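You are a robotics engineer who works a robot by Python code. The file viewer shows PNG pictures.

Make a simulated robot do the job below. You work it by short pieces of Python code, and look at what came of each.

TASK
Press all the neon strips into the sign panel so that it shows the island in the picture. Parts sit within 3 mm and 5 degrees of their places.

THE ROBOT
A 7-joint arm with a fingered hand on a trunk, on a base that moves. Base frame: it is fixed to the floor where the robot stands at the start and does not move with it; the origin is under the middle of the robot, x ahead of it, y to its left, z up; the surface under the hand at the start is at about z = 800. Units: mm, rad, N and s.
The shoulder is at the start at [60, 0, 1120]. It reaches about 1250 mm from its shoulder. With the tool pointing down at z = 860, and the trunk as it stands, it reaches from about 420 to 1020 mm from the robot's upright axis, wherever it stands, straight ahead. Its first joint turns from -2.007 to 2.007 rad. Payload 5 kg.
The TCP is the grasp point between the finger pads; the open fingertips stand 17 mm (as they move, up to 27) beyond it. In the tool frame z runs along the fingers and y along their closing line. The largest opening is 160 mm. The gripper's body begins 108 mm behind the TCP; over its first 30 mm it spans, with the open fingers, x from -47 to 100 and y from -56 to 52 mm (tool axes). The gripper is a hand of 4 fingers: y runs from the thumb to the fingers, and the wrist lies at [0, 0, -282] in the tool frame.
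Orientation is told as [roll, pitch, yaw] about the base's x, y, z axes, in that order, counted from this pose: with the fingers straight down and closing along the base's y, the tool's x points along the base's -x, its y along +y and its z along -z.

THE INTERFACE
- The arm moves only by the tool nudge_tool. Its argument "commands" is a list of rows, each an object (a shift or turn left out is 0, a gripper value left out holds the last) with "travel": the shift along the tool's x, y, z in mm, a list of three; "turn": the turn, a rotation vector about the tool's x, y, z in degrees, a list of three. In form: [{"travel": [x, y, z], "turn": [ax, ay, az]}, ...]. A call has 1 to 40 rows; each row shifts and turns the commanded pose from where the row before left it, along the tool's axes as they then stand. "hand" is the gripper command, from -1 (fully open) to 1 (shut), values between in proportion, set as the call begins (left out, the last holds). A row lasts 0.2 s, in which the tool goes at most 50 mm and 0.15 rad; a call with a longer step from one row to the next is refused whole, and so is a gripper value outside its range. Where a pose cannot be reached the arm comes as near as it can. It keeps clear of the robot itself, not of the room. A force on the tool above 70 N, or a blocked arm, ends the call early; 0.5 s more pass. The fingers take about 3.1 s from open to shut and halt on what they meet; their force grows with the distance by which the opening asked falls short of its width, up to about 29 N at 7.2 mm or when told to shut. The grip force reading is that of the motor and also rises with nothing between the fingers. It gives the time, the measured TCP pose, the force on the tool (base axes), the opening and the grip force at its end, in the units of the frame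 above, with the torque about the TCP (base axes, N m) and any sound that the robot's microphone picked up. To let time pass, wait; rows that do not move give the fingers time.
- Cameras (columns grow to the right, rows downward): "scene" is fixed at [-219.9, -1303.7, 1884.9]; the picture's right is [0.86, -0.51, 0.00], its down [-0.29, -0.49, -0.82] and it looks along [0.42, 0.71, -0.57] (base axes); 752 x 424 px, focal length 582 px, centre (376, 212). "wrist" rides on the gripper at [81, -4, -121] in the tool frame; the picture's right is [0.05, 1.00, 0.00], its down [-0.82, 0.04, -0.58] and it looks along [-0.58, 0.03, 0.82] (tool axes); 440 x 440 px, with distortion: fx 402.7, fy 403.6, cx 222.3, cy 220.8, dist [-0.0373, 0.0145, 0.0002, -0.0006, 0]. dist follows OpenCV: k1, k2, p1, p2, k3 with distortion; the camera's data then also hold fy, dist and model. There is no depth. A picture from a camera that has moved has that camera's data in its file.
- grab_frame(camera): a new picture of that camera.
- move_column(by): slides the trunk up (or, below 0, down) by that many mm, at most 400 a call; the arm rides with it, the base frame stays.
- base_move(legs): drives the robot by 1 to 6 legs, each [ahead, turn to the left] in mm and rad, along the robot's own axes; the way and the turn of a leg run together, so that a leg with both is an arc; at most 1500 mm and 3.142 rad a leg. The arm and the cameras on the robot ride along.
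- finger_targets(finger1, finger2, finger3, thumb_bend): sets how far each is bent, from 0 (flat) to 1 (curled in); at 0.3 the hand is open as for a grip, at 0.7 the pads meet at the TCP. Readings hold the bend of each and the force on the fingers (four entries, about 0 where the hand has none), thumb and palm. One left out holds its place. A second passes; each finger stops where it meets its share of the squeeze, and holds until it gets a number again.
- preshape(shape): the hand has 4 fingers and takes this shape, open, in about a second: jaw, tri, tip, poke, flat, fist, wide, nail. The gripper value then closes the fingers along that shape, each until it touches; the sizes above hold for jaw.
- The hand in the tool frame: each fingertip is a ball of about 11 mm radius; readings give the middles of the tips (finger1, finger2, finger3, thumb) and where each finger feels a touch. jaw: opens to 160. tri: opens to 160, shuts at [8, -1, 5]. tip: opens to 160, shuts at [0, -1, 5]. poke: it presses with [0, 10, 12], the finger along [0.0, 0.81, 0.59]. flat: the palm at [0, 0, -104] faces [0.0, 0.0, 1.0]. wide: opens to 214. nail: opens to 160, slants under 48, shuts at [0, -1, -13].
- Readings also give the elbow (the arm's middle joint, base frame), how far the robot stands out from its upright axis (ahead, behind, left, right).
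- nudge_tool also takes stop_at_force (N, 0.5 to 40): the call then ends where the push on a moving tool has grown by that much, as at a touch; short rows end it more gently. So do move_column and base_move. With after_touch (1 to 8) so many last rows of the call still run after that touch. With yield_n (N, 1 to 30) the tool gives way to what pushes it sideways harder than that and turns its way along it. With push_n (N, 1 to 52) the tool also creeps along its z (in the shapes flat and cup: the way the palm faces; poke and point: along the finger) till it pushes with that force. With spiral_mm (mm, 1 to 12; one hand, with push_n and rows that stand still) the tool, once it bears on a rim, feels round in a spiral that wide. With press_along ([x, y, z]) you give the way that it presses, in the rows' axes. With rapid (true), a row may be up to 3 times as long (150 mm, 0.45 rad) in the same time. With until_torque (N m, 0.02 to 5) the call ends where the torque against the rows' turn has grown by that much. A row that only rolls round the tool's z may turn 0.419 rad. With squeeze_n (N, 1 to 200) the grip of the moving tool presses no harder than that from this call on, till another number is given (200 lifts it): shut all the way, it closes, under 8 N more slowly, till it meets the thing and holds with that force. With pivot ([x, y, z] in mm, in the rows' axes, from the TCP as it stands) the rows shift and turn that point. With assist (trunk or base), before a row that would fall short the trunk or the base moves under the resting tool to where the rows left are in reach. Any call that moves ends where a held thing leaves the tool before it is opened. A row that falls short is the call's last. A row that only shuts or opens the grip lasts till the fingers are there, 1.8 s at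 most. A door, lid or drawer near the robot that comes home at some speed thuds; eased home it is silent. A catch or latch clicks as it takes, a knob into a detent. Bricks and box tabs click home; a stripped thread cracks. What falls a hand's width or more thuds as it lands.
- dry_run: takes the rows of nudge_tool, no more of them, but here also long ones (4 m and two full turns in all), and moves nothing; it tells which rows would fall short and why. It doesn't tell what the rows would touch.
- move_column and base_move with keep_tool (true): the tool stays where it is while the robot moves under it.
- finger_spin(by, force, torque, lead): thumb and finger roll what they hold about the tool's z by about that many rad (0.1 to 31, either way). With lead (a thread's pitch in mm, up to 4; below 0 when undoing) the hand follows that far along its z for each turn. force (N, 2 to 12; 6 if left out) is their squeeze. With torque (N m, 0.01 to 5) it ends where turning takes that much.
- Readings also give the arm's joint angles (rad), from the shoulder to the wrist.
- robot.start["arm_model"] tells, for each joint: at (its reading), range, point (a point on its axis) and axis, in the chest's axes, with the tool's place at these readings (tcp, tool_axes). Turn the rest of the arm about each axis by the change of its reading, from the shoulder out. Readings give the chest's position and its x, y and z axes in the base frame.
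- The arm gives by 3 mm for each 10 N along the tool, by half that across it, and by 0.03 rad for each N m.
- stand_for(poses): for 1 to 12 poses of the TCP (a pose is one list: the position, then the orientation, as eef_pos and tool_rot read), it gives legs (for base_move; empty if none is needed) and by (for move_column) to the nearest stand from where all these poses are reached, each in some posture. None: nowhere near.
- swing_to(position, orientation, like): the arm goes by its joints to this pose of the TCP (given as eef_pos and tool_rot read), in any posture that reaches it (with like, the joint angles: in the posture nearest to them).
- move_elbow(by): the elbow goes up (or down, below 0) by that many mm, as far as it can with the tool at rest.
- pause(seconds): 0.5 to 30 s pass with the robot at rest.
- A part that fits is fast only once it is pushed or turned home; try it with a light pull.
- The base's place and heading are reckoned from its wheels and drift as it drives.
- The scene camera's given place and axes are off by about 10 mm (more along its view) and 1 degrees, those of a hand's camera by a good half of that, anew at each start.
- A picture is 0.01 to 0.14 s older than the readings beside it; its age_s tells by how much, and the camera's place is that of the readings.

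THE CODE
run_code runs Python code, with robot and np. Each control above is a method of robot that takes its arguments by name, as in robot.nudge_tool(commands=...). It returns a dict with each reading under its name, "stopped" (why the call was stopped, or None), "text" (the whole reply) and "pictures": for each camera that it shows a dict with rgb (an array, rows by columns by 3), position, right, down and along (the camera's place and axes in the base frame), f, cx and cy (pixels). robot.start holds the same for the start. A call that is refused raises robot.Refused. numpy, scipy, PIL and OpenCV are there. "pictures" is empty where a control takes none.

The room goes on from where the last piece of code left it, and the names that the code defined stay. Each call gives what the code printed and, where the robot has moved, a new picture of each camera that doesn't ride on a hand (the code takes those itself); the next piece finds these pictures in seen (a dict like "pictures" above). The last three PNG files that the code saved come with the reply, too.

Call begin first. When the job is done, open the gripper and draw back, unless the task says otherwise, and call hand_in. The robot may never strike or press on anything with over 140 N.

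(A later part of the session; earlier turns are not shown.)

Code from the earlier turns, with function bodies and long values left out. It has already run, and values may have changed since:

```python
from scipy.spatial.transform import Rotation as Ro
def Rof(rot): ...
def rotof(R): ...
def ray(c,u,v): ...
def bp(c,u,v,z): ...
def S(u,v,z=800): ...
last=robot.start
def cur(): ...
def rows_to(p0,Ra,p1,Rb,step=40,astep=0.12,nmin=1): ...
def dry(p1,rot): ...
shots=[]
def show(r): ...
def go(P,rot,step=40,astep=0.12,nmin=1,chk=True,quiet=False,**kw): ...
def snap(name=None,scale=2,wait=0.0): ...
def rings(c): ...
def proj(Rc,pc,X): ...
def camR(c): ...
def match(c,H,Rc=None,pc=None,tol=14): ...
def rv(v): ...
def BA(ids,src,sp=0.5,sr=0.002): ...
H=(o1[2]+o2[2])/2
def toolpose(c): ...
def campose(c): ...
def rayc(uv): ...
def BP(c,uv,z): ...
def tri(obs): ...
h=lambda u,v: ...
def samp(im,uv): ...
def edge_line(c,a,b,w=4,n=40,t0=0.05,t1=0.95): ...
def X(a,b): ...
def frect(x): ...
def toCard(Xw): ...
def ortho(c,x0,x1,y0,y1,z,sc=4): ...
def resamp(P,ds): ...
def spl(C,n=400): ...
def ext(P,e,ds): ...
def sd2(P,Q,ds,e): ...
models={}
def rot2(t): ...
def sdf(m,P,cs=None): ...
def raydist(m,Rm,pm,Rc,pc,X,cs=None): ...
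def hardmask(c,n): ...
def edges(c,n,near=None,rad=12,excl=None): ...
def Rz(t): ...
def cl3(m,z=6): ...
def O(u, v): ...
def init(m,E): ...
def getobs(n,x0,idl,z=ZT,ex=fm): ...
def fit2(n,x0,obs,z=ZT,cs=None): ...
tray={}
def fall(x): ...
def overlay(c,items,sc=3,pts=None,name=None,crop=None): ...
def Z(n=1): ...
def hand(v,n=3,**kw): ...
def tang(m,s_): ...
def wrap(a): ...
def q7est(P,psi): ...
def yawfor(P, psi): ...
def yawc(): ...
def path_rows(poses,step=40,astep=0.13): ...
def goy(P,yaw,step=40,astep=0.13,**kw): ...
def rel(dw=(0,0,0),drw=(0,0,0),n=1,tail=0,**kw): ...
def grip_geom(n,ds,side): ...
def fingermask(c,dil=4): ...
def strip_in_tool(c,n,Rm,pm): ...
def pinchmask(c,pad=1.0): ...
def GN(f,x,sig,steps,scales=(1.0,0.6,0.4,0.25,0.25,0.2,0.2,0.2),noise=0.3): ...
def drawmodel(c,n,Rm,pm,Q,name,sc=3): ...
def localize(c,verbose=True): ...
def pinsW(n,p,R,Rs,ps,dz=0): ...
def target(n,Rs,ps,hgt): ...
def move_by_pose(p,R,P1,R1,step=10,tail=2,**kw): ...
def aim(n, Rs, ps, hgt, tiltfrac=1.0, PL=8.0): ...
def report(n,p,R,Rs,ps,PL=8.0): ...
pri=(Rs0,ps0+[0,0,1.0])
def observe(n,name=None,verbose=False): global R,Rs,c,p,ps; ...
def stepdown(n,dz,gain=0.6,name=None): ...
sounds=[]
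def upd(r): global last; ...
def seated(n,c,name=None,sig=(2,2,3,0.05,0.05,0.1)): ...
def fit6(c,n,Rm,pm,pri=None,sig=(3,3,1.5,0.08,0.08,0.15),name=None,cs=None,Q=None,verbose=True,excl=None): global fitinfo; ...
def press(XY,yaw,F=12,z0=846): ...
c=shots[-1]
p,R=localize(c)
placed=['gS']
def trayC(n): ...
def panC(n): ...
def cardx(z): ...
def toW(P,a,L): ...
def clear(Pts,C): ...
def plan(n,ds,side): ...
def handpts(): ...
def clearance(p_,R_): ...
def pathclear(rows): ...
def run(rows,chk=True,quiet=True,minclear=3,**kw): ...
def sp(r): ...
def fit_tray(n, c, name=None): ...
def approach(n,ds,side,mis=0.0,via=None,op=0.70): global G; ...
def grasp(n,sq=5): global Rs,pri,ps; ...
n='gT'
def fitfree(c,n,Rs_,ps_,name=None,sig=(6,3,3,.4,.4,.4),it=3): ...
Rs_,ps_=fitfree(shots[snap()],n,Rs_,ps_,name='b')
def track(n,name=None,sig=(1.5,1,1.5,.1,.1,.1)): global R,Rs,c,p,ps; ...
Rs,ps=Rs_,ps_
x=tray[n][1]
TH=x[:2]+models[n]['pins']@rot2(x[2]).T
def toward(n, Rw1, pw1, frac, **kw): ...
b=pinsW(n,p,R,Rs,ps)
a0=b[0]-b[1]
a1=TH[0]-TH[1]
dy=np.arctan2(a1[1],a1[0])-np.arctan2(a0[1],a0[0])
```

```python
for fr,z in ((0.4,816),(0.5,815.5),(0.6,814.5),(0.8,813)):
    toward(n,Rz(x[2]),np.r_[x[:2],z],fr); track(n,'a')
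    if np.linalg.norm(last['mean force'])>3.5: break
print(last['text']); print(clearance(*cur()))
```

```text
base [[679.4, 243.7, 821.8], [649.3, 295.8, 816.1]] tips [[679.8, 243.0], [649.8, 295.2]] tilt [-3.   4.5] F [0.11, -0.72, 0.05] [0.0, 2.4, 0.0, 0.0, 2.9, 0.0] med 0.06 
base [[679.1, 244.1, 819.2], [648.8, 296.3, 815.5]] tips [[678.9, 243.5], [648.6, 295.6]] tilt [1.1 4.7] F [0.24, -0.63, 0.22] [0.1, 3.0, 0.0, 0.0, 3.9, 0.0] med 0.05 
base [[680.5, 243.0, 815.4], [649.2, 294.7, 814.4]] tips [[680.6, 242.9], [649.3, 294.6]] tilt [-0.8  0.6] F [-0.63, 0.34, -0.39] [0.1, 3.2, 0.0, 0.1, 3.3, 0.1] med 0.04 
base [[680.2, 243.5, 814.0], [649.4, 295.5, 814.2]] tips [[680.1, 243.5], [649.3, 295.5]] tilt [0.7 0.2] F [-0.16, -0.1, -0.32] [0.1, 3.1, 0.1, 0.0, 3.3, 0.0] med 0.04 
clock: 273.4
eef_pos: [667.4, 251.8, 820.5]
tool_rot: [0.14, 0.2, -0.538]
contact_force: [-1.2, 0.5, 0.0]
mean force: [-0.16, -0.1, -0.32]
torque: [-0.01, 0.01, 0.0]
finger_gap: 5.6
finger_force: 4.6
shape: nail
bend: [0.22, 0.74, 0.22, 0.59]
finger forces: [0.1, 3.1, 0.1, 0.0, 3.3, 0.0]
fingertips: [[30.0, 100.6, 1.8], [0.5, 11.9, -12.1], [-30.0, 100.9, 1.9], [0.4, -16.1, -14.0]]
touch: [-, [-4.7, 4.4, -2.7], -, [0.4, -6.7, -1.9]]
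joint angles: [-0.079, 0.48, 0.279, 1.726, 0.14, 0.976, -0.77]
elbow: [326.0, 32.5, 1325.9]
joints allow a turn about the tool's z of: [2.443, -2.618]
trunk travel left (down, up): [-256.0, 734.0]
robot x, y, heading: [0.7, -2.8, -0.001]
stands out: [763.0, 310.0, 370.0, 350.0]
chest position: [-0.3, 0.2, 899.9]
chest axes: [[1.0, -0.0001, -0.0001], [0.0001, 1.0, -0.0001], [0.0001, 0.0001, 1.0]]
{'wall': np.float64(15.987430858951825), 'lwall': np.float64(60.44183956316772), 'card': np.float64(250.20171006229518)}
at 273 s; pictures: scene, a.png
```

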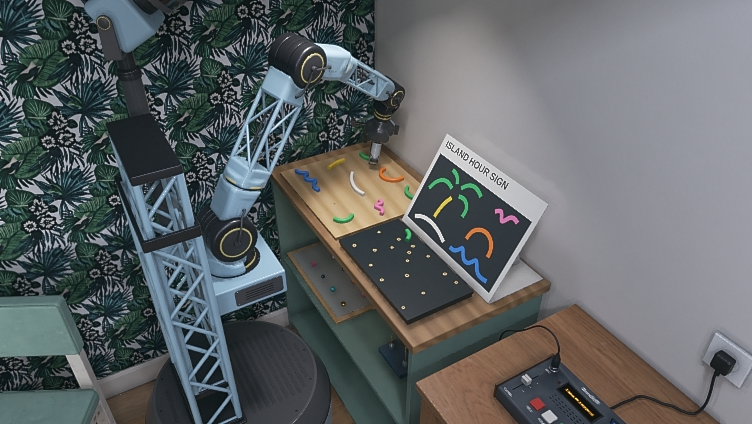

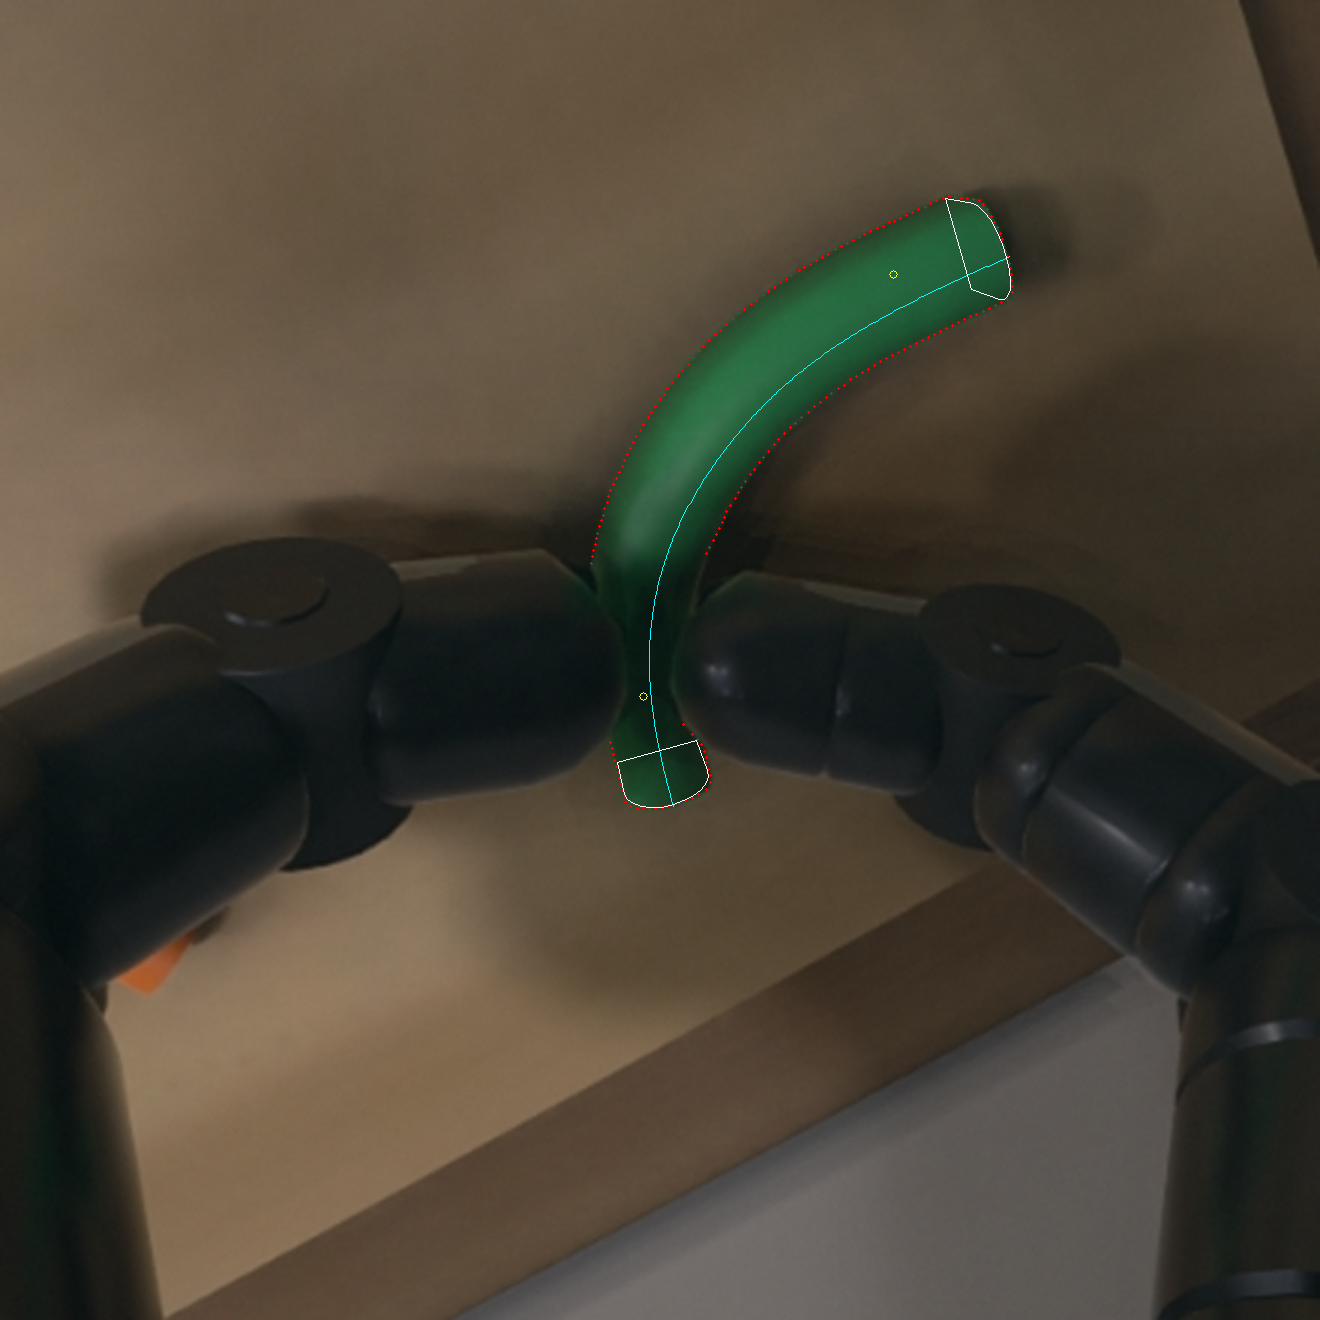

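```python
_hp=handpts
def handpts(): return np.vstack([_hp(),[0,0,-282,55]])
r=hand(0.72,n=3); print(r['finger_gap'],r['finger forces'],r['mean force'],clearance(*cur()))
r=rel((-3,0,22),n=3)
goy([660,254,850],-0.66,minclear=-2,step=10,astep=0.05)
approach(n,-11,1,mis=0.09)
def tch(r): return r['text'].split('touch:')[-1].split('\n')[0] if 'touch:' in r['text'] else ''
r=rel((0,0,-5),n=5,stop_at_force=2.0); print('touch',r['eef_pos'],r['contact_force'],r['finger forces'])
for sq in (5,8,12):
    r=hand(1,n=4,squeeze_n=sq); print(sq,r['eef_pos'],r['mean force'],r['finger forces'],r['finger_gap'],r['finger_force'],tch(r),r['fingertips'][1],r['fingertips'][3])
c=shots[snap()]; x_,Rs,ps=fit_tray(n,c,'a')
```

```text
23.0 [0.0, 0.0, 0.1, 0.1, 0.1, 0.0] [-0.12, -0.04, -0.15] {'wall': np.float64(7.448065637952368), 'lwall': np.float64(45.67651350963655), 'card': np.float64(233.16342208882162)}
t 279.7 pos [660.6, 253.5, 871.2] rot [-0.005, 0.003, -0.687] F [0.3, 0.0, 0.8] T [0.04, -0.01, 0.03] gap 24.6 ff 0.0 stop None
  clear {'wall': 4.3, 'lwall': 44.3, 'card': 271.1} q7 -0.419
tray [664.595 269.101  -2.799] [665.254 269.412  -2.796] 180 0.05
grip pt in tool [-1.3 -0.5 12. ] [661.3, 255.1, 815.0] [0.22, -0.11, 0.2] [0.1, 0.0, 0.1, 0.1, 0.0, 0.0]
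grip pt in tool [-0.6  0.4 -4.6] [661.5, 254.1, 814.0] [0.26, 0.01, -0.19] [0.1, 0.1, 0.0, 0.0, 0.0, 0.1]
grip pt in tool [ 0.4 -0.1 -5.9] {'wall': np.float64(3.7933893241601027), 'lwall': np.float64(44.669514131390656), 'card': np.float64(272.5682656693971)}
touch [662.6, 254.2, 810.3] [-0.6, -0.5, 1.0] [0.0, 1.0, 0.0, 0.1, 1.4, 0.0]
5 [660.9, 254.3, 809.5] [0.14, -0.13, 2.19] [0.1, 3.8, 0.1, 0.0, 3.0, 0.0] 8.8 4.9  [-, [2.8, 5.0, -9.4], -, [-2.3, -9.5, -9.2]] [-0.4, 12.7, -12.4] [-0.8, -17.7, -15.0]
8 [661.3, 254.8, 809.6] [1.08, 1.45, 0.76] [2.6, 6.6, 0.4, 0.0, 5.9, 0.1] 7.6 8.6  [[25.2, 95.1, -1.0], [3.1, 4.8, -7.8], [-30.0, 103.9, 9.5], [-1.9, -7.7, -10.8]] [0.2, 11.9, -12.9] [-0.8, -17.7, -15.0]
12 [662.9, 256.7, 810.9] [2.73, 3.25, 1.22] [4.3, 9.6, 2.2, 0.0, 9.3, 0.0] 6.5 11.9  [[25.4, 93.9, -0.3], [3.4, 5.9, -8.0], [-30.0, 97.3, 11.7], [-1.9, -8.5, -11.2]] [0.2, 11.9, -12.9] [-0.3, -16.7, -14.8]
at 289 s; pictures: scene, a.png
```

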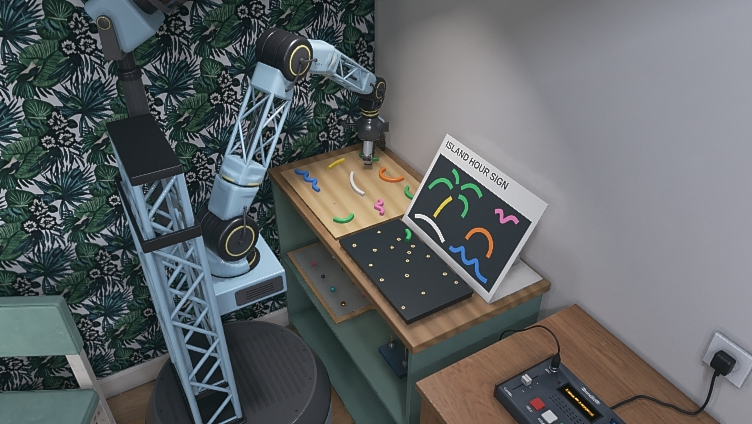

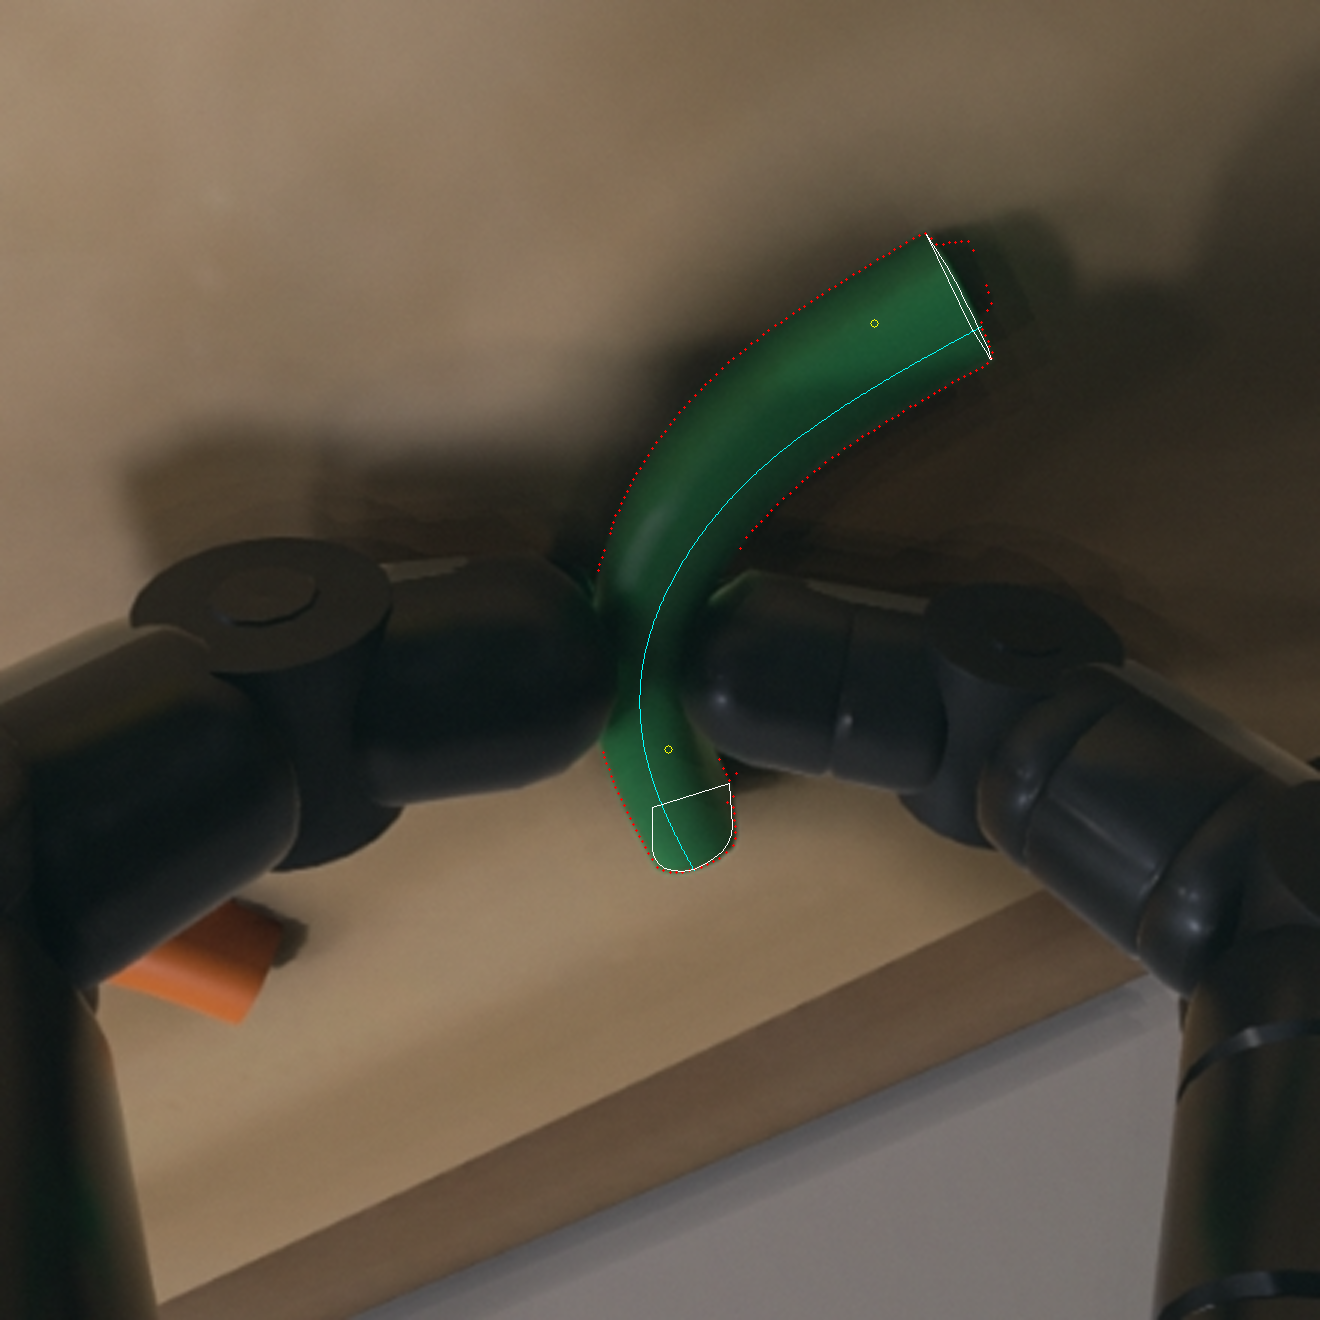

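```python
def retract(wait=6):
    upd(robot.finger_targets(finger1=0.0,finger3=0.0)); r=upd(robot.pause(seconds=wait)); print('spare',r['fingertips'][0],r['fingertips'][2],r['mean force'],r['finger forces'],tch(r))
retract()
c=shots[snap()]; x_,Rs,ps=fit_tray(n,c); pri=(Rs,ps)
def lift(n,steps=(1.5,1.5,2,2,2,2,3,8)):
    for dz in steps:
        F=np.array(last['mean force']); d=np.clip(F*0.2,-0.6,0.6)*(np.abs(F)>0.5); d[2]=dz
        r=rel(d,n=2,tail=4); track(n,'a')
        b=pinsW(n,p,R,Rs,ps); tl=np.degrees(np.linalg.norm((R@Rs[:,2])[:2]))
        if r['stopped'] or tl>7: print('halt'); return False
    return True
track(n); lift(n); print(tch(last),last['fingertips'])
```

```text
spare [29.4, 120.0, -11.3] [-30.1, 118.2, -10.6] [1.41, 1.12, 1.56] [0.0, 11.2, 0.0, 0.0, 8.8, 0.0]  [-, [3.7, 4.9, -6.5], -, [-2.3, -7.6, -11.4]]
base [[678.5, 243.1, 813.6], [647.7, 295.2, 814.3]] tips [[678.3, 243.2], [647.6, 295.2]] tilt [ 0.9 -0.3] F [1.41, 1.12, 1.56] [0.0, 11.2, 0.0, 0.0, 8.8, 0.0] med 0.1 
base [[679.6, 244.3, 813.7], [647.5, 295.5, 814.6]] tips [[679.3, 244.3], [647.3, 295.5]] tilt [1.7 0.1] F [1.15, 0.4, -0.17] [0.1, 10.2, 0.0, 0.0, 8.5, 0.0] med 0.07 
base [[679.3, 244.5, 814.9], [647.1, 295.6, 814.2]] tips [[679.1, 244.3], [646.9, 295.4]] tilt [1.3 1.6] F [0.58, 1.23, -1.04] [0.1, 10.5, 0.1, 0.0, 8.2, 0.0] med 0.06 
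base [[680.0, 243.9, 817.0], [647.7, 295.0, 815.6]] tips [[679.7, 243.5], [647.4, 294.6]] tilt [2.2 3. ] F [0.49, 2.07, -1.16] [0.0, 10.4, 0.0, 0.0, 7.9, 0.1] med 0.05 
base [[679.1, 244.0, 819.1], [646.5, 294.9, 817.7]] tips [[678.8, 243.6], [646.2, 294.5]] tilt [1.9 2.8] F [0.25, 2.06, -0.85] [0.0, 10.1, 0.1, 0.0, 8.0, 0.0] med 0.06 
base [[679.1, 244.4, 822.4], [646.5, 295.2, 818.8]] tips [[679.0, 243.8], [646.4, 294.5]] tilt [0.8 4.6] F [0.13, 2.7, -1.79] [0.0, 10.0, 0.0, 0.1, 7.7, 0.1] med 0.06 
base [[679.6, 244.4, 825.0], [646.8, 295.0, 821.3]] tips [[679.4, 243.7], [646.7, 294.3]] tilt [1.  4.9] F [0.28, 2.07, -1.51] [0.1, 10.2, 0.1, 0.1, 7.9, 0.1] med 0.08 
base [[680.4, 245.9, 826.5], [645.8, 295.4, 825.4]] tips [[680.2, 245.5], [645.6, 295.1]] tilt [1.9 2.6] F [0.05, 0.18, -0.24] [0.0, 9.3, 0.0, 0.0, 9.1, 0.1] med 0.04 
base [[680.1, 244.7, 834.6], [645.6, 294.3, 833.0]] tips [[680.0, 244.4], [645.5, 293.9]] tilt [0.9 2.5] F [-0.16, 0.16, -0.08] [0.0, 9.4, 0.0, 0.0, 9.0, 0.0] med 0.04 
 [-, [0.9, 4.0, -8.9], -, [-2.0, -7.3, -9.0]] [[30.6, 119.4, -12.4], [0.1, 12.1, -10.3], [-30.1, 118.2, -10.6], [-0.1, -17.1, -13.6]]
at 307 s; pictures: scene, a.png
```

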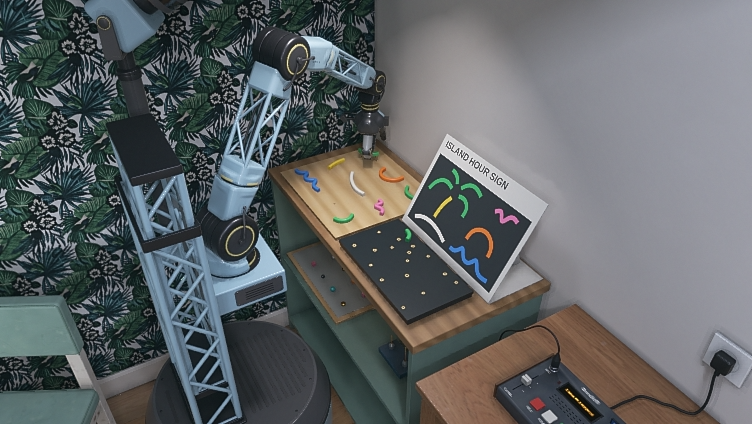

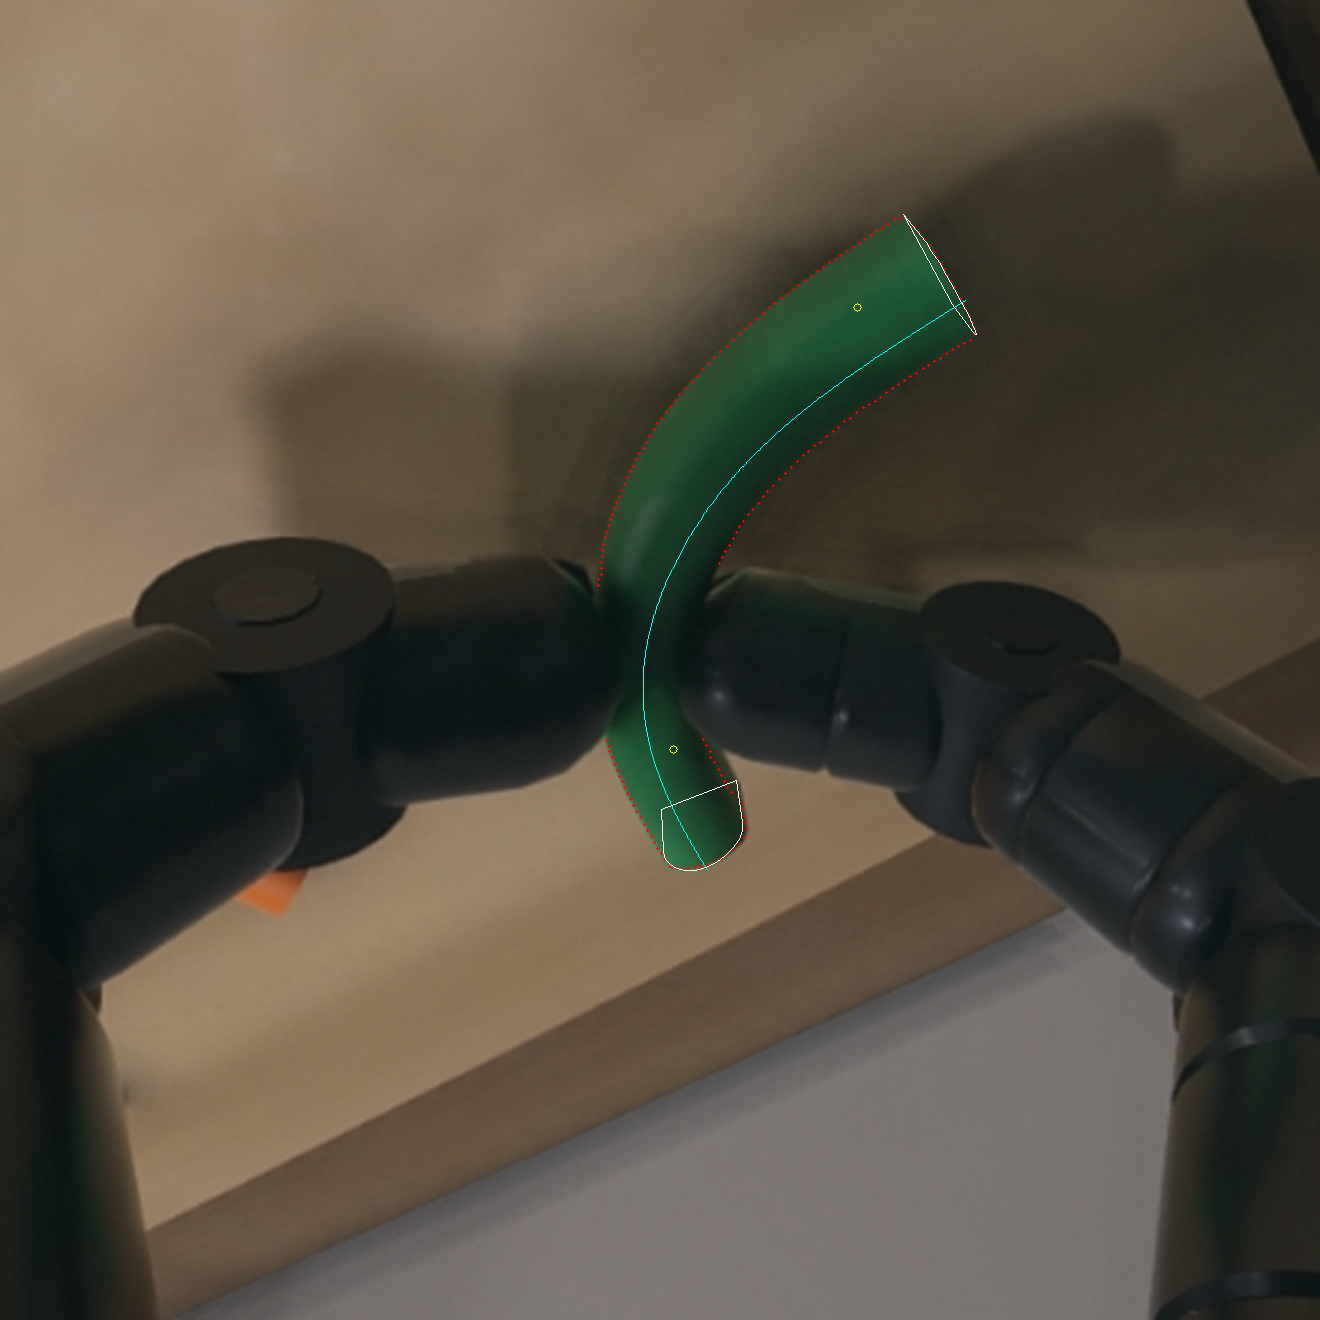

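```python
PLn=9.0
def observe(n,name=None,verbose=False):
    global p,R,Rs,ps,c
    i=snap(); c=shots[i]; p,R=localize(c,verbose=verbose)
    for k in range(2): Rs,ps=fit6(c,n,Rs,ps,pri=pri,sig=(2,1.5,0.8,.1,.1,.1),name=name if k else None,verbose=verbose and k)
    hh=H[list(models[n]['holes'])]; e=pinsW(n,p,R,Rs,ps,-PLn)-hh; b=pinsW(n,p,R,Rs,ps)-hh; up=R@Rs[:,2]
    pt=np.c_[models[n]['pins'],[0,0]]@Rs.T+ps
    print('z %.1f'%p[2],'err',e[:,:2].round(1).tolist(),'h',b[:,2].round(1),'tilt',np.degrees(up[:2]).round(1),'inh',pt[:,2].round(1),'F',last.get('mean force'),'ff',last['finger forces'][:5],'rings',len(c['m']),'N',fitinfo['N'],'med %.2f b %.2f'%(fitinfo['med'],fitinfo['b']),last['stopped'] or '')
    return e,b[:,2]
def carry(n,vias):
    global pri
    pri=(Rs,ps)
    for P,yw in vias: 
        r=goy(P,yw,step=25,astep=0.1,minclear=-1)
        if r['stopped']: raise RuntimeError('stopped')
    P1,R1=aim(n,Rs,ps,40,0.0,PLn); yw=G['yp']+wrap(np.arctan2(-R1[0,1],R1[1,1])-G['yp'])
    r=goy(P1+[0,0,15],yw,step=25,astep=0.1); r=goy(P1,yw,step=10,quiet=False); rel(tail=3)
    observe(n,'a',verbose=True)
def lineup(n,hs=(22,16,13),tf=0.8):
    for hgt in hs:
        P1,R1=aim(n,Rs,ps,hgt,tf,PLn); g_=1.0 if hgt>20 else 0.7
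        d=P1-p; d[:2]*=g_; R2=rv(g_*Ro.from_matrix(R1@R.T).as_rotvec())@R
        assert min(clearance(p+d,R2).values())>1,clearance(p+d,R2)
        move_by_pose(p,R,p+d,R2,step=6,tail=4); observe(n,'a')
p0,_=cur(); print(G)
carry(n,[([p0[0]-25,p0[1]-15,860],yawc()),([560,150,905],-1.2),([470,-60,905],-3.2)])
lineup(n)
```

```text
{'n': 'gT', 'g': array([ 8.23989133, 12.79106285]), 'yp': np.float64(-4.172094405414766), 'yt': np.float64(-0.6883617576720736), 'ds': -11, 'side': 1, 'mis': 0.09}
t 317.4 pos [533.3, -258.3, 864.1] rot [0.003, 0.003, 2.046] F [0.3, -0.6, -0.5] T [0.03, 0.01, 0.01] gap 125.8 ff 8.9 stop None
  clear {'wall': 168.8, 'lwall': 598.1, 'card': 31.9} q7 2.094
loc [16, 8, 7, 4, 9, 3] rms 0.07 d [0.19 0.22 0.08] [-0.9  0.3 -1.4] p [ 533.11 -258.13  864.43]
gT N 194 med 0.05 bias 0.11 d [ 0.14 -0.08 -0.51] [ 0.1  1.1 -0.5] sd [0.21 0.05 0.45] [0.6 0.4 0.2] up [ 0.003  0.048 -0.999] pins [[-20.3, 2.9, -2.5], [38.0, 18.6, -1.5]]
z 864.4 err [[-0.0, -1.2], [0.6, -1.1]] h [41.4 40.8] tilt [-2.3 -1.1] inh [-2.5 -1.5] F [-0.11, 0.12, -0.17] ff [0.1, 9.4, 0.1, 0.1, 9.0] rings 6 N 194 med 0.05 b 0.11 
z 845.3 err [[-0.1, 0.1], [-0.0, 0.1]] h [22.5 21.9] tilt [-0.6 -0.7] inh [-2.4 -1.3] F [0.38, 0.24, -0.25] ff [0.0, 9.4, 0.0, 0.0, 9.1] rings 6 N 260 med 0.08 b 0.14 
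z 838.8 err [[-0.0, 0.1], [-0.0, 0.1]] h [15.6 15.1] tilt [ 0.1 -0.5] inh [-2.2 -0.9] F [-0.28, 0.05, -0.02] ff [0.0, 9.4, 0.0, 0.0, 9.1] rings 6 N 194 med 0.04 b 0.20 
z 836.7 err [[-0.8, 0.5], [-0.7, 0.5]] h [13.8 13.4] tilt [ 0.3 -0.3] inh [-2.5 -1.2] F [-0.36, -0.03, -0.14] ff [0.1, 9.5, 0.0, 0.0, 9.1] rings 6 N 194 med 0.05 b 0.19
at 322 s; pictures: scene, a.png
```

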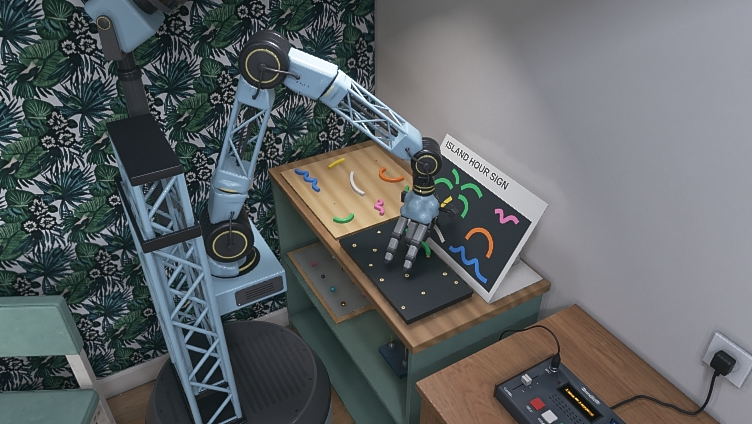

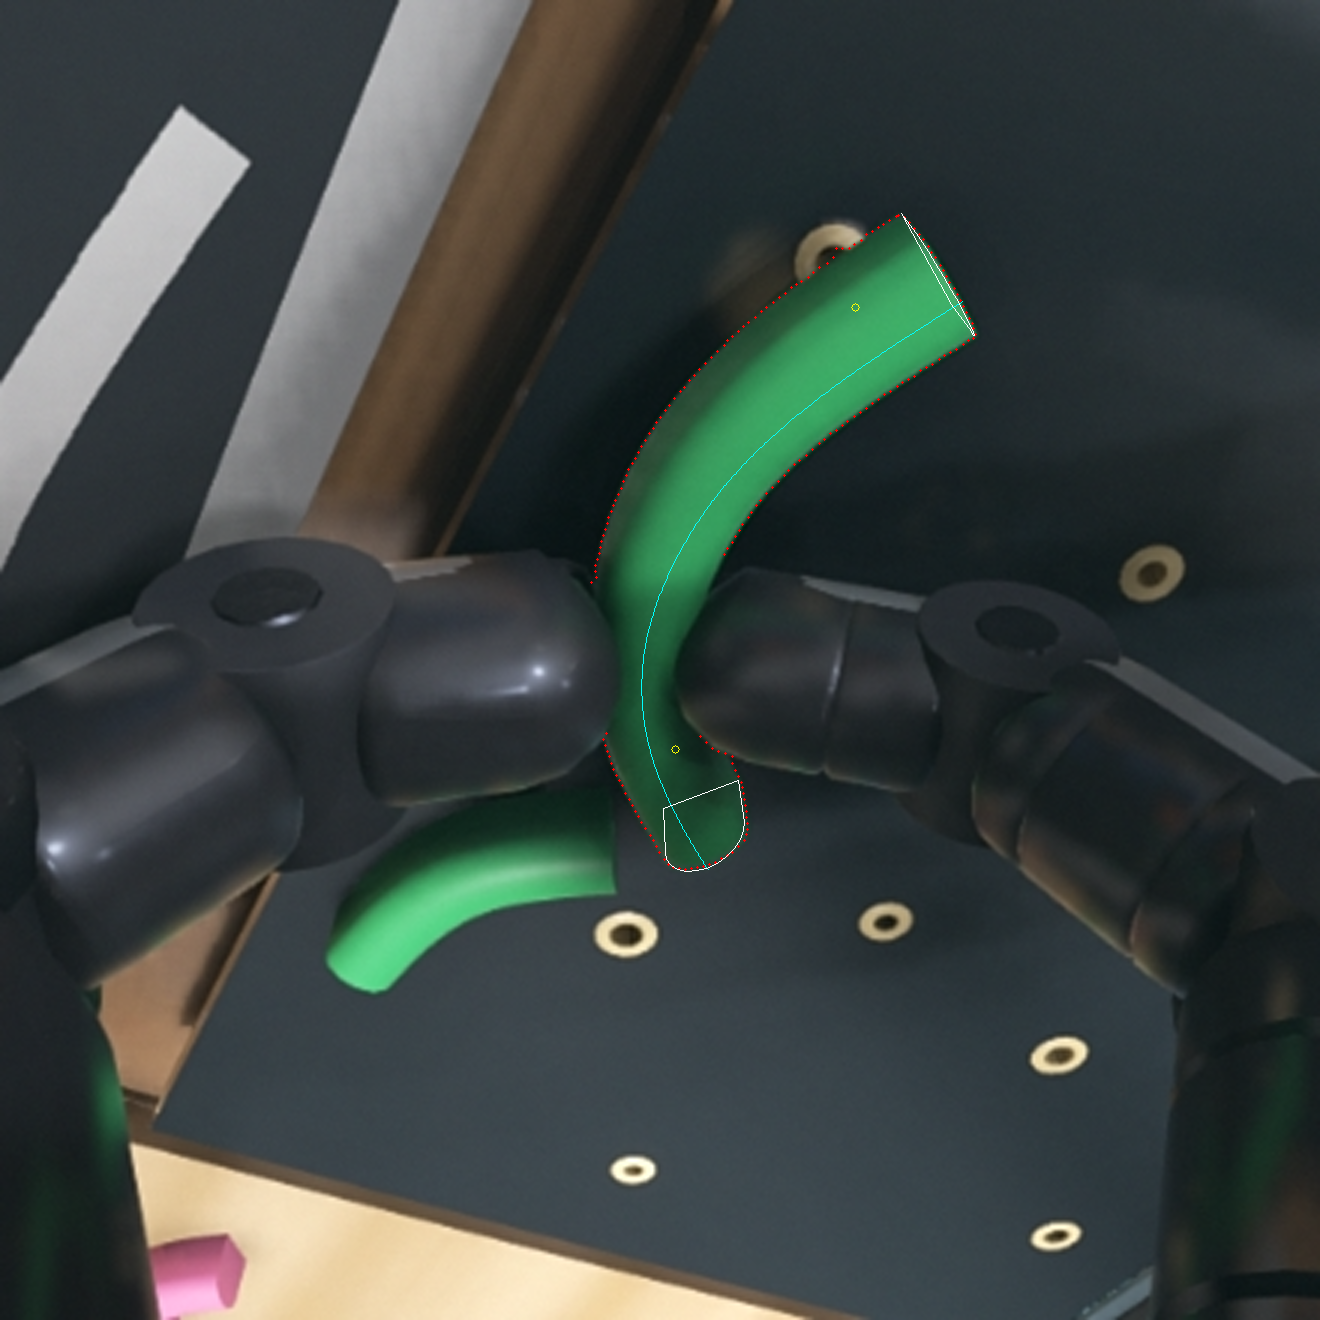

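```python
def insert(n,maxsteps=16,Fmax=4.0,dz0=1.2):
    ns=len(sounds); hh=H[list(models[n]['holes'])]
    for k in range(maxsteps):
        e=pinsW(n,p,R,Rs,ps,-PLn)-hh; b=(pinsW(n,p,R,Rs,ps)-hh)[:,2]; F=np.array(last['mean force']); ff=last['finger forces']
        Fz=F[2]-ff[0]-ff[2]
        if Fz>Fmax or (Fz>2.5 and b.max()>6): print('force',Fz); return False
        if last['stopped']: return False
        if b.max()>6.5:
            err=np.abs(e[:,:2]).max(); dz=dz0 if (b.min()>12 or err<0.55 or b.min()<8.5) else 0.2
            e,b=stepdown(n,dz,gain=0.5 if b.min()>8.5 else 0.3,name='a')
        else:
            d=np.clip(F*0.2,-0.5,0.5)*(np.abs(F)>0.5); d[2]=-dz0
            rel(d,n=2,tail=4); e,b=observe(n,'a')
    return True
insert(n,maxsteps=18)
```

```text
z 835.0 err [[0.2, 0.1], [0.1, 0.1]] h [11.8 11.2] tilt [ 0.2 -0.6] inh [-2.2 -0.7] F [-0.12, 0.2, -0.13] ff [0.0, 9.4, 0.1, 0.0, 9.1] rings 6 N 193 med 0.04 b 0.21 
z 834.1 err [[-0.6, 0.4], [-0.8, 0.4]] h [10.5  9.5] tilt [ 0.3 -0.9] inh [-1.8  0. ] F [0.1, 0.04, -0.22] ff [0.1, 9.4, 0.0, 0.1, 9.1] rings 6 N 191 med 0.04 b 0.27 
z 833.4 err [[-0.6, 0.2], [-0.7, 0.2]] h [10.   9.2] tilt [ 0.6 -0.6] inh [-2.  -0.4] F [-0.01, -0.4, -0.01] ff [0.0, 9.4, 0.0, 0.1, 9.0] rings 6 N 192 med 0.04 b 0.25 
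z 833.3 err [[0.5, -0.2], [0.3, -0.3]] h [9.8 8.9] tilt [ 0.3 -0.8] inh [-1.8 -0.1] F [0.03, 0.12, 0.15] ff [0.0, 9.3, 0.0, 0.1, 9.0] rings 6 N 192 med 0.04 b 0.27 
z 832.2 err [[-0.3, 0.1], [-0.4, 0.1]] h [8.9 8.3] tilt [ 0.5 -0.5] inh [-2.1 -0.6] F [-0.05, -0.04, 0.12] ff [0.0, 9.3, 0.0, 0.0, 9.2] rings 6 N 190 med 0.05 b 0.23 
z 830.9 err [[0.5, -0.3], [0.4, -0.3]] h [7.5 6.6] tilt [ 0.4 -0.7] inh [-1.9 -0.3] F [0.38, 0.2, -0.27] ff [0.1, 9.4, 0.0, 0.1, 9.1] rings 6 N 189 med 0.04 b 0.26 
z 829.5 err [[-0.3, 0.0], [-0.1, 0.1]] h [5.8 5.6] tilt [ 0.3 -0.1] inh [-1.7 -0.6] F [0.11, -0.16, 0.03] ff [0.1, 9.6, 0.0, 0.0, 9.4] rings 6 N 190 med 0.05 b 0.27 
z 828.3 err [[-0.1, 0.0], [0.1, 0.0]] h [4.9 4.6] tilt [ 0.3 -0.3] inh [-2.  -0.8] F [0.52, -0.31, -0.31] ff [0.0, 9.6, 0.0, 0.0, 9.4] rings 6 N 189 med 0.04 b 0.23 
z 826.7 err [[-0.1, -0.3], [0.1, -0.2]] h [3.3 2.9] tilt [ 0.4 -0.4] inh [-2.  -0.7] F [0.37, 0.12, -0.1] ff [0.1, 9.7, 0.0, 0.1, 9.6] rings 6 N 190 med 0.04 b 0.22 
z 826.1 err [[-0.1, -0.2], [0.3, -0.1]] h [2.9 2.3] tilt [ 0.6 -0.4] inh [-2.1 -0.7] F [0.97, -0.05, 0.45] ff [0.0, 9.6, 0.1, 0.1, 10.0] rings 6 N 192 med 0.05 b 0.22 
z 826.2 err [[-0.1, -0.4], [0.4, -0.3]] h [3.  2.6] tilt [ 0.6 -0.3] inh [-2.3 -1. ] F [0.51, 0.02, 0.07] ff [0.0, 9.7, 0.0, 0.0, 9.9] rings 6 N 192 med 0.04 b 0.21 
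z 824.0 err [[0.5, 0.0], [0.7, 0.1]] h [0.3 0.9] tilt [0.2 0.6] inh [-1.7 -1.4] F [-0.38, -0.18, 0.18] ff [0.0, 10.3, 0.1, 0.0, 9.3] rings 5 N 183 med 0.04 b 0.19 
   >> heard: snap
z 823.7 err [[0.2, -0.1], [0.3, -0.1]] h [-0.1  0.7] tilt [0.1 0.8] inh [-1.6 -1.5] F [-0.76, -0.01, 2.72] ff [0.0, 11.3, 0.0, 0.0, 10.4] rings 5 N 181 med 0.04 b 0.23 
z 823.4 err [[0.1, -0.1], [0.1, -0.1]] h [-0.4  0.5] tilt [0.6 1. ] inh [-1.7 -1.6] F [-2.85, 1.24, 5.48] ff [0.0, 12.9, 0.0, 0.1, 10.6] rings 5 N 181 med 0.05 b 0.26 
force 5.48
at 341 s; pictures: scene, a.png
```

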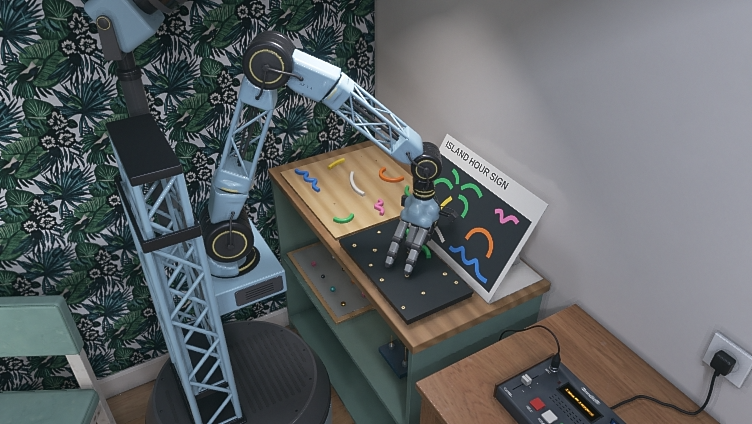

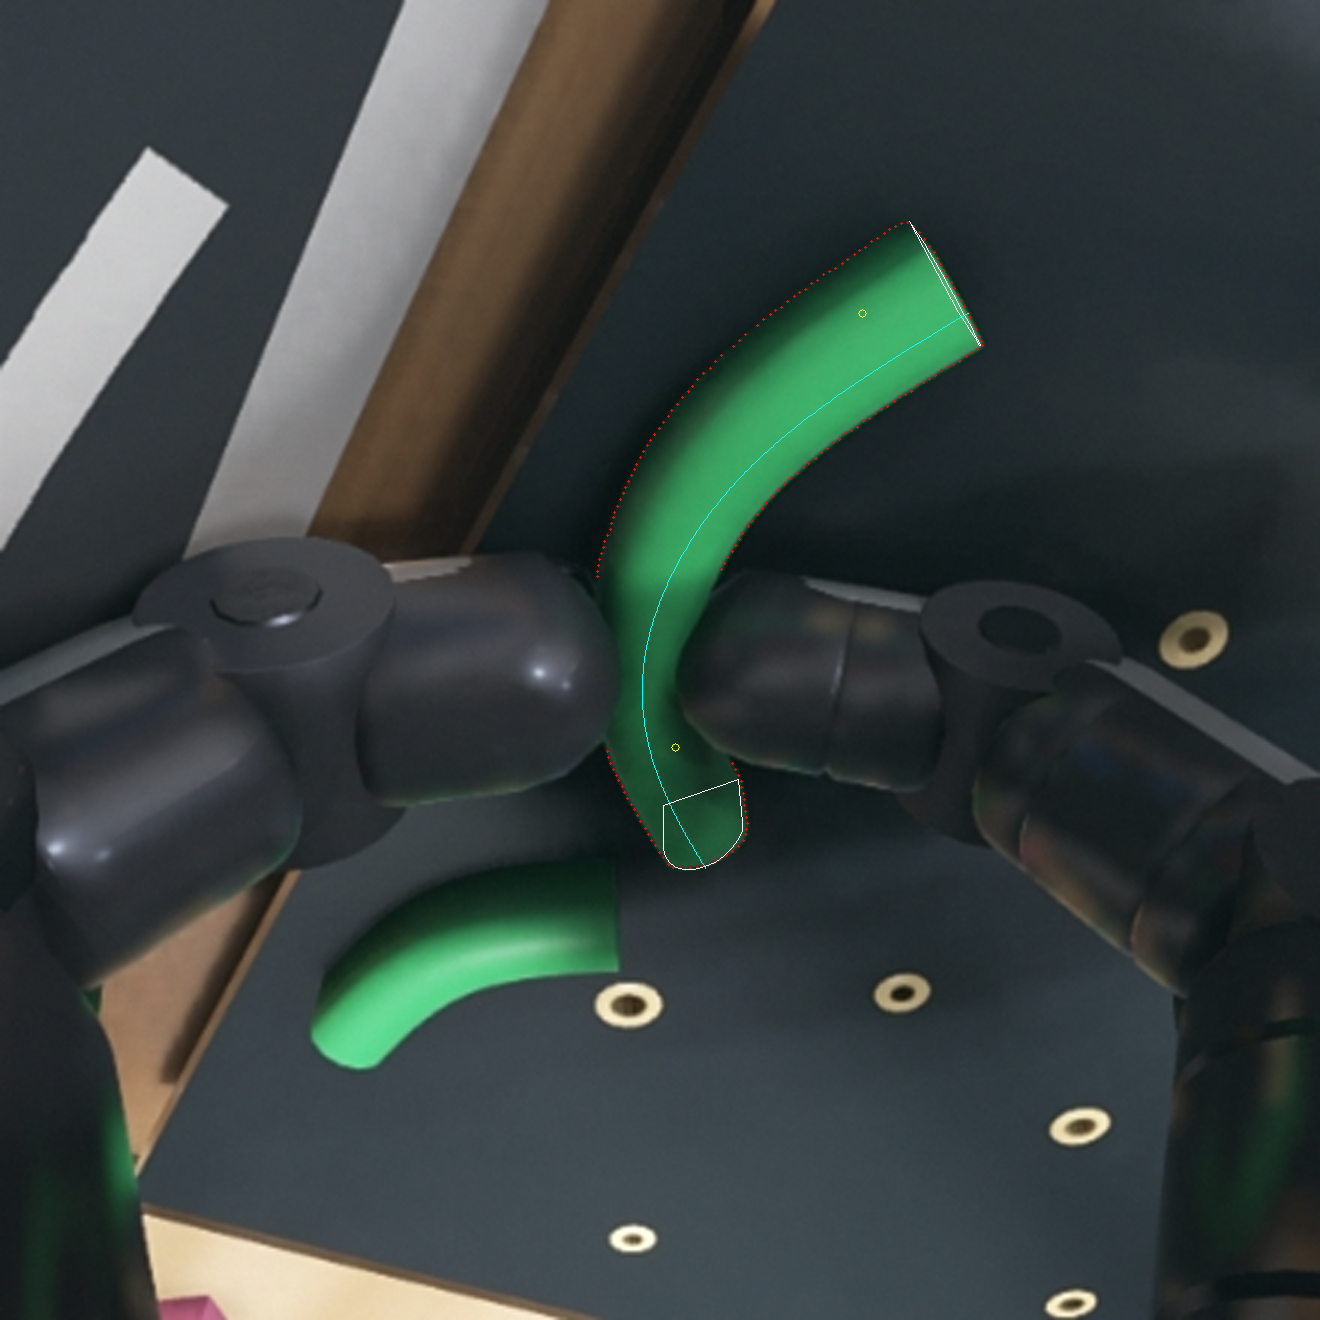

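```python
for k in range(6):
    F=np.array(last['mean force']); d=np.clip(F*0.15,-0.5,0.5)*(np.abs(F)>0.5); d[2]=0.8
    rel(d,n=2,tail=4); e,b=observe(n)
    if last['mean force'][2]<-2.0 or b.min()>2: break
for k in range(6):
    F=np.array(last['mean force']); d=np.clip(F*0.15,-0.5,0.5)*(np.abs(F)>0.5); d[2]=-1.0
    rel(d,n=2,tail=4); e,b=observe(n)
    if last['mean force'][2]>4: break
```

```text
z 823.6 err [[0.1, -0.1], [0.3, -0.0]] h [-0.1  0.5] tilt [0.2 0.7] inh [-1.7 -1.5] F [1.66, -1.66, 2.88] ff [0.0, 11.0, 0.0, 0.0, 11.6] rings 5 N 184 med 0.05 b 0.25 
z 823.6 err [[0.1, -0.2], [0.3, -0.2]] h [-0.1  0.8] tilt [0.6 0.9] inh [-1.8 -1.7] F [-0.19, -0.08, 0.79] ff [0.0, 10.7, 0.0, 0.1, 10.4] rings 5 N 176 med 0.04 b 0.23 
z 824.0 err [[0.5, -0.6], [0.9, -0.6]] h [0.7 2. ] tilt [-0.2  1.3] inh [-2.1 -2.5] F [-0.39, 0.37, -1.43] ff [0.1, 9.3, 0.1, 0.0, 8.7] rings 5 N 183 med 0.05 b 0.13 
z 824.2 err [[0.5, -0.6], [0.8, -0.5]] h [0.6 1.8] tilt [-0.2  1.1] inh [-1.9 -2.2] F [-0.49, 0.27, -2.61] ff [0.0, 8.8, 0.0, 0.0, 7.9] rings 5 N 181 med 0.05 b 0.13 
z 824.0 err [[0.4, -0.6], [0.7, -0.5]] h [0.5 1.7] tilt [0.1 1.2] inh [-1.9 -2.3] F [-0.29, 0.31, -0.27] ff [0.0, 9.2, 0.0, 0.0, 8.7] rings 5 N 181 med 0.05 b 0.16 
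z 823.8 err [[0.2, -0.3], [0.5, -0.2]] h [0.1 1. ] tilt [0.2 0.9] inh [-1.7 -1.7] F [-0.49, 0.42, 2.49] ff [0.0, 10.1, 0.1, 0.0, 9.8] rings 5 N 184 med 0.05 b 0.22 
z 823.5 err [[0.1, -0.1], [0.3, -0.1]] h [-0.2  0.6] tilt [0.2 0.8] inh [-1.7 -1.6] F [-0.78, 0.1, 5.01] ff [0.0, 11.8, 0.1, 0.0, 11.4] rings 5 N 181 med 0.05 b 0.24
at 350 s; pictures: scene
```

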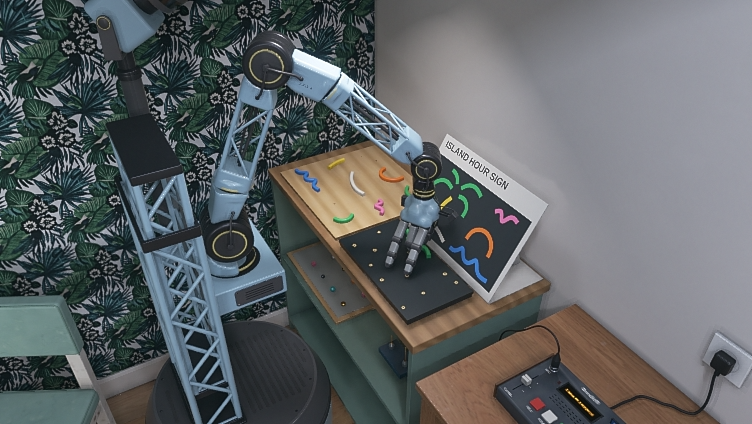

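```python
def release(n,op=0.76):
    rel((0,0,0.8),tail=2)
    r=hand(op,n=4); print('open',r['finger_gap'],r['finger forces'],r['mean force'])
    r=rel((0,0,26),n=3,tail=2); show(r)
    c=shots[snap()]; localize(c); seated(n,c,'c',sig=(0.3,0.3,3,0.05,0.05,0.02)); placed.append(n)
    rel((0,0,50),n=2)
def grasp(n,sq=12):
    global pri,Rs,ps
    r=rel((0,0,-5),n=5,stop_at_force=2.0); print('touch',r['eef_pos'],r['contact_force'],r['finger forces'])
    for s_ in (5,sq):
        r=hand(1,n=4,squeeze_n=s_); print(s_,r['eef_pos'],r['mean force'],r['finger forces'],r['finger_gap'],r['finger_force'],tch(r))
    retract()
    c=shots[snap()]; x,Rs,ps=fit_tray(n,c); pri=(Rs,ps); track(n)
    return lift(n)
release(n)
n='gR'
goy([470,-120,910],-2.5)
approach(n,4,1,via=[450,-40,905])
```

```text
open 16.4 [0.1, 0.0, 0.0, 0.0, 2.0, 0.0] [-0.31, -0.13, 2.11]
t 353.7 pos [535.3, -258.7, 848.4] rot [0.036, 0.006, 2.045] F [0.6, 0.5, -0.9] T [0.04, -0.01, 0.01] gap 19.7 ff 0.0 stop None
loc [8, 7, 11, 4, 9, 3] rms 0.06 d [-0.28  0.35  0.12] [-0.8  0.1 -0.4] p [ 533.79 -258.25  847.81]
gT base - socket [[-0.1, 0.5, -0.4], [-0.3, 0.4, -0.6]] tilt [ 0.5 -0.1]
t 363.6 pos [411.8, -25.5, 869.8] rot [-0.006, -0.002, -0.292] F [0.2, -0.2, -0.1] T [0.01, 0.03, -0.02] gap 22.1 ff 0.1 stop None
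  clear {'wall': 241.7, 'lwall': 307.9, 'card': 159.0} q7 -1.297
tray [415.687 -18.677  -1.047] [416.204 -19.499  -1.037] 122 0.08
grip pt in tool [-1.8 -0.6 12.2] [411.4, -23.1, 814.7] [-0.11, 0.43, -0.22] [0.0, 0.0, 0.1, 0.0, 0.1, 0.0]
grip pt in tool [ 0.2 -0.3 -4.8] [411.0, -24.3, 814.6] [0.12, -0.21, 0.16] [0.0, 0.1, 0.1, 0.1, 0.0, 0.1]
grip pt in tool [-0.2  0.7 -5.7] {'wall': np.float64(279.05507034634905), 'lwall': np.float64(308.172965733707), 'card': np.float64(151.8556254445043)}
at 368 s; pictures: scene, c.png, a.png
```

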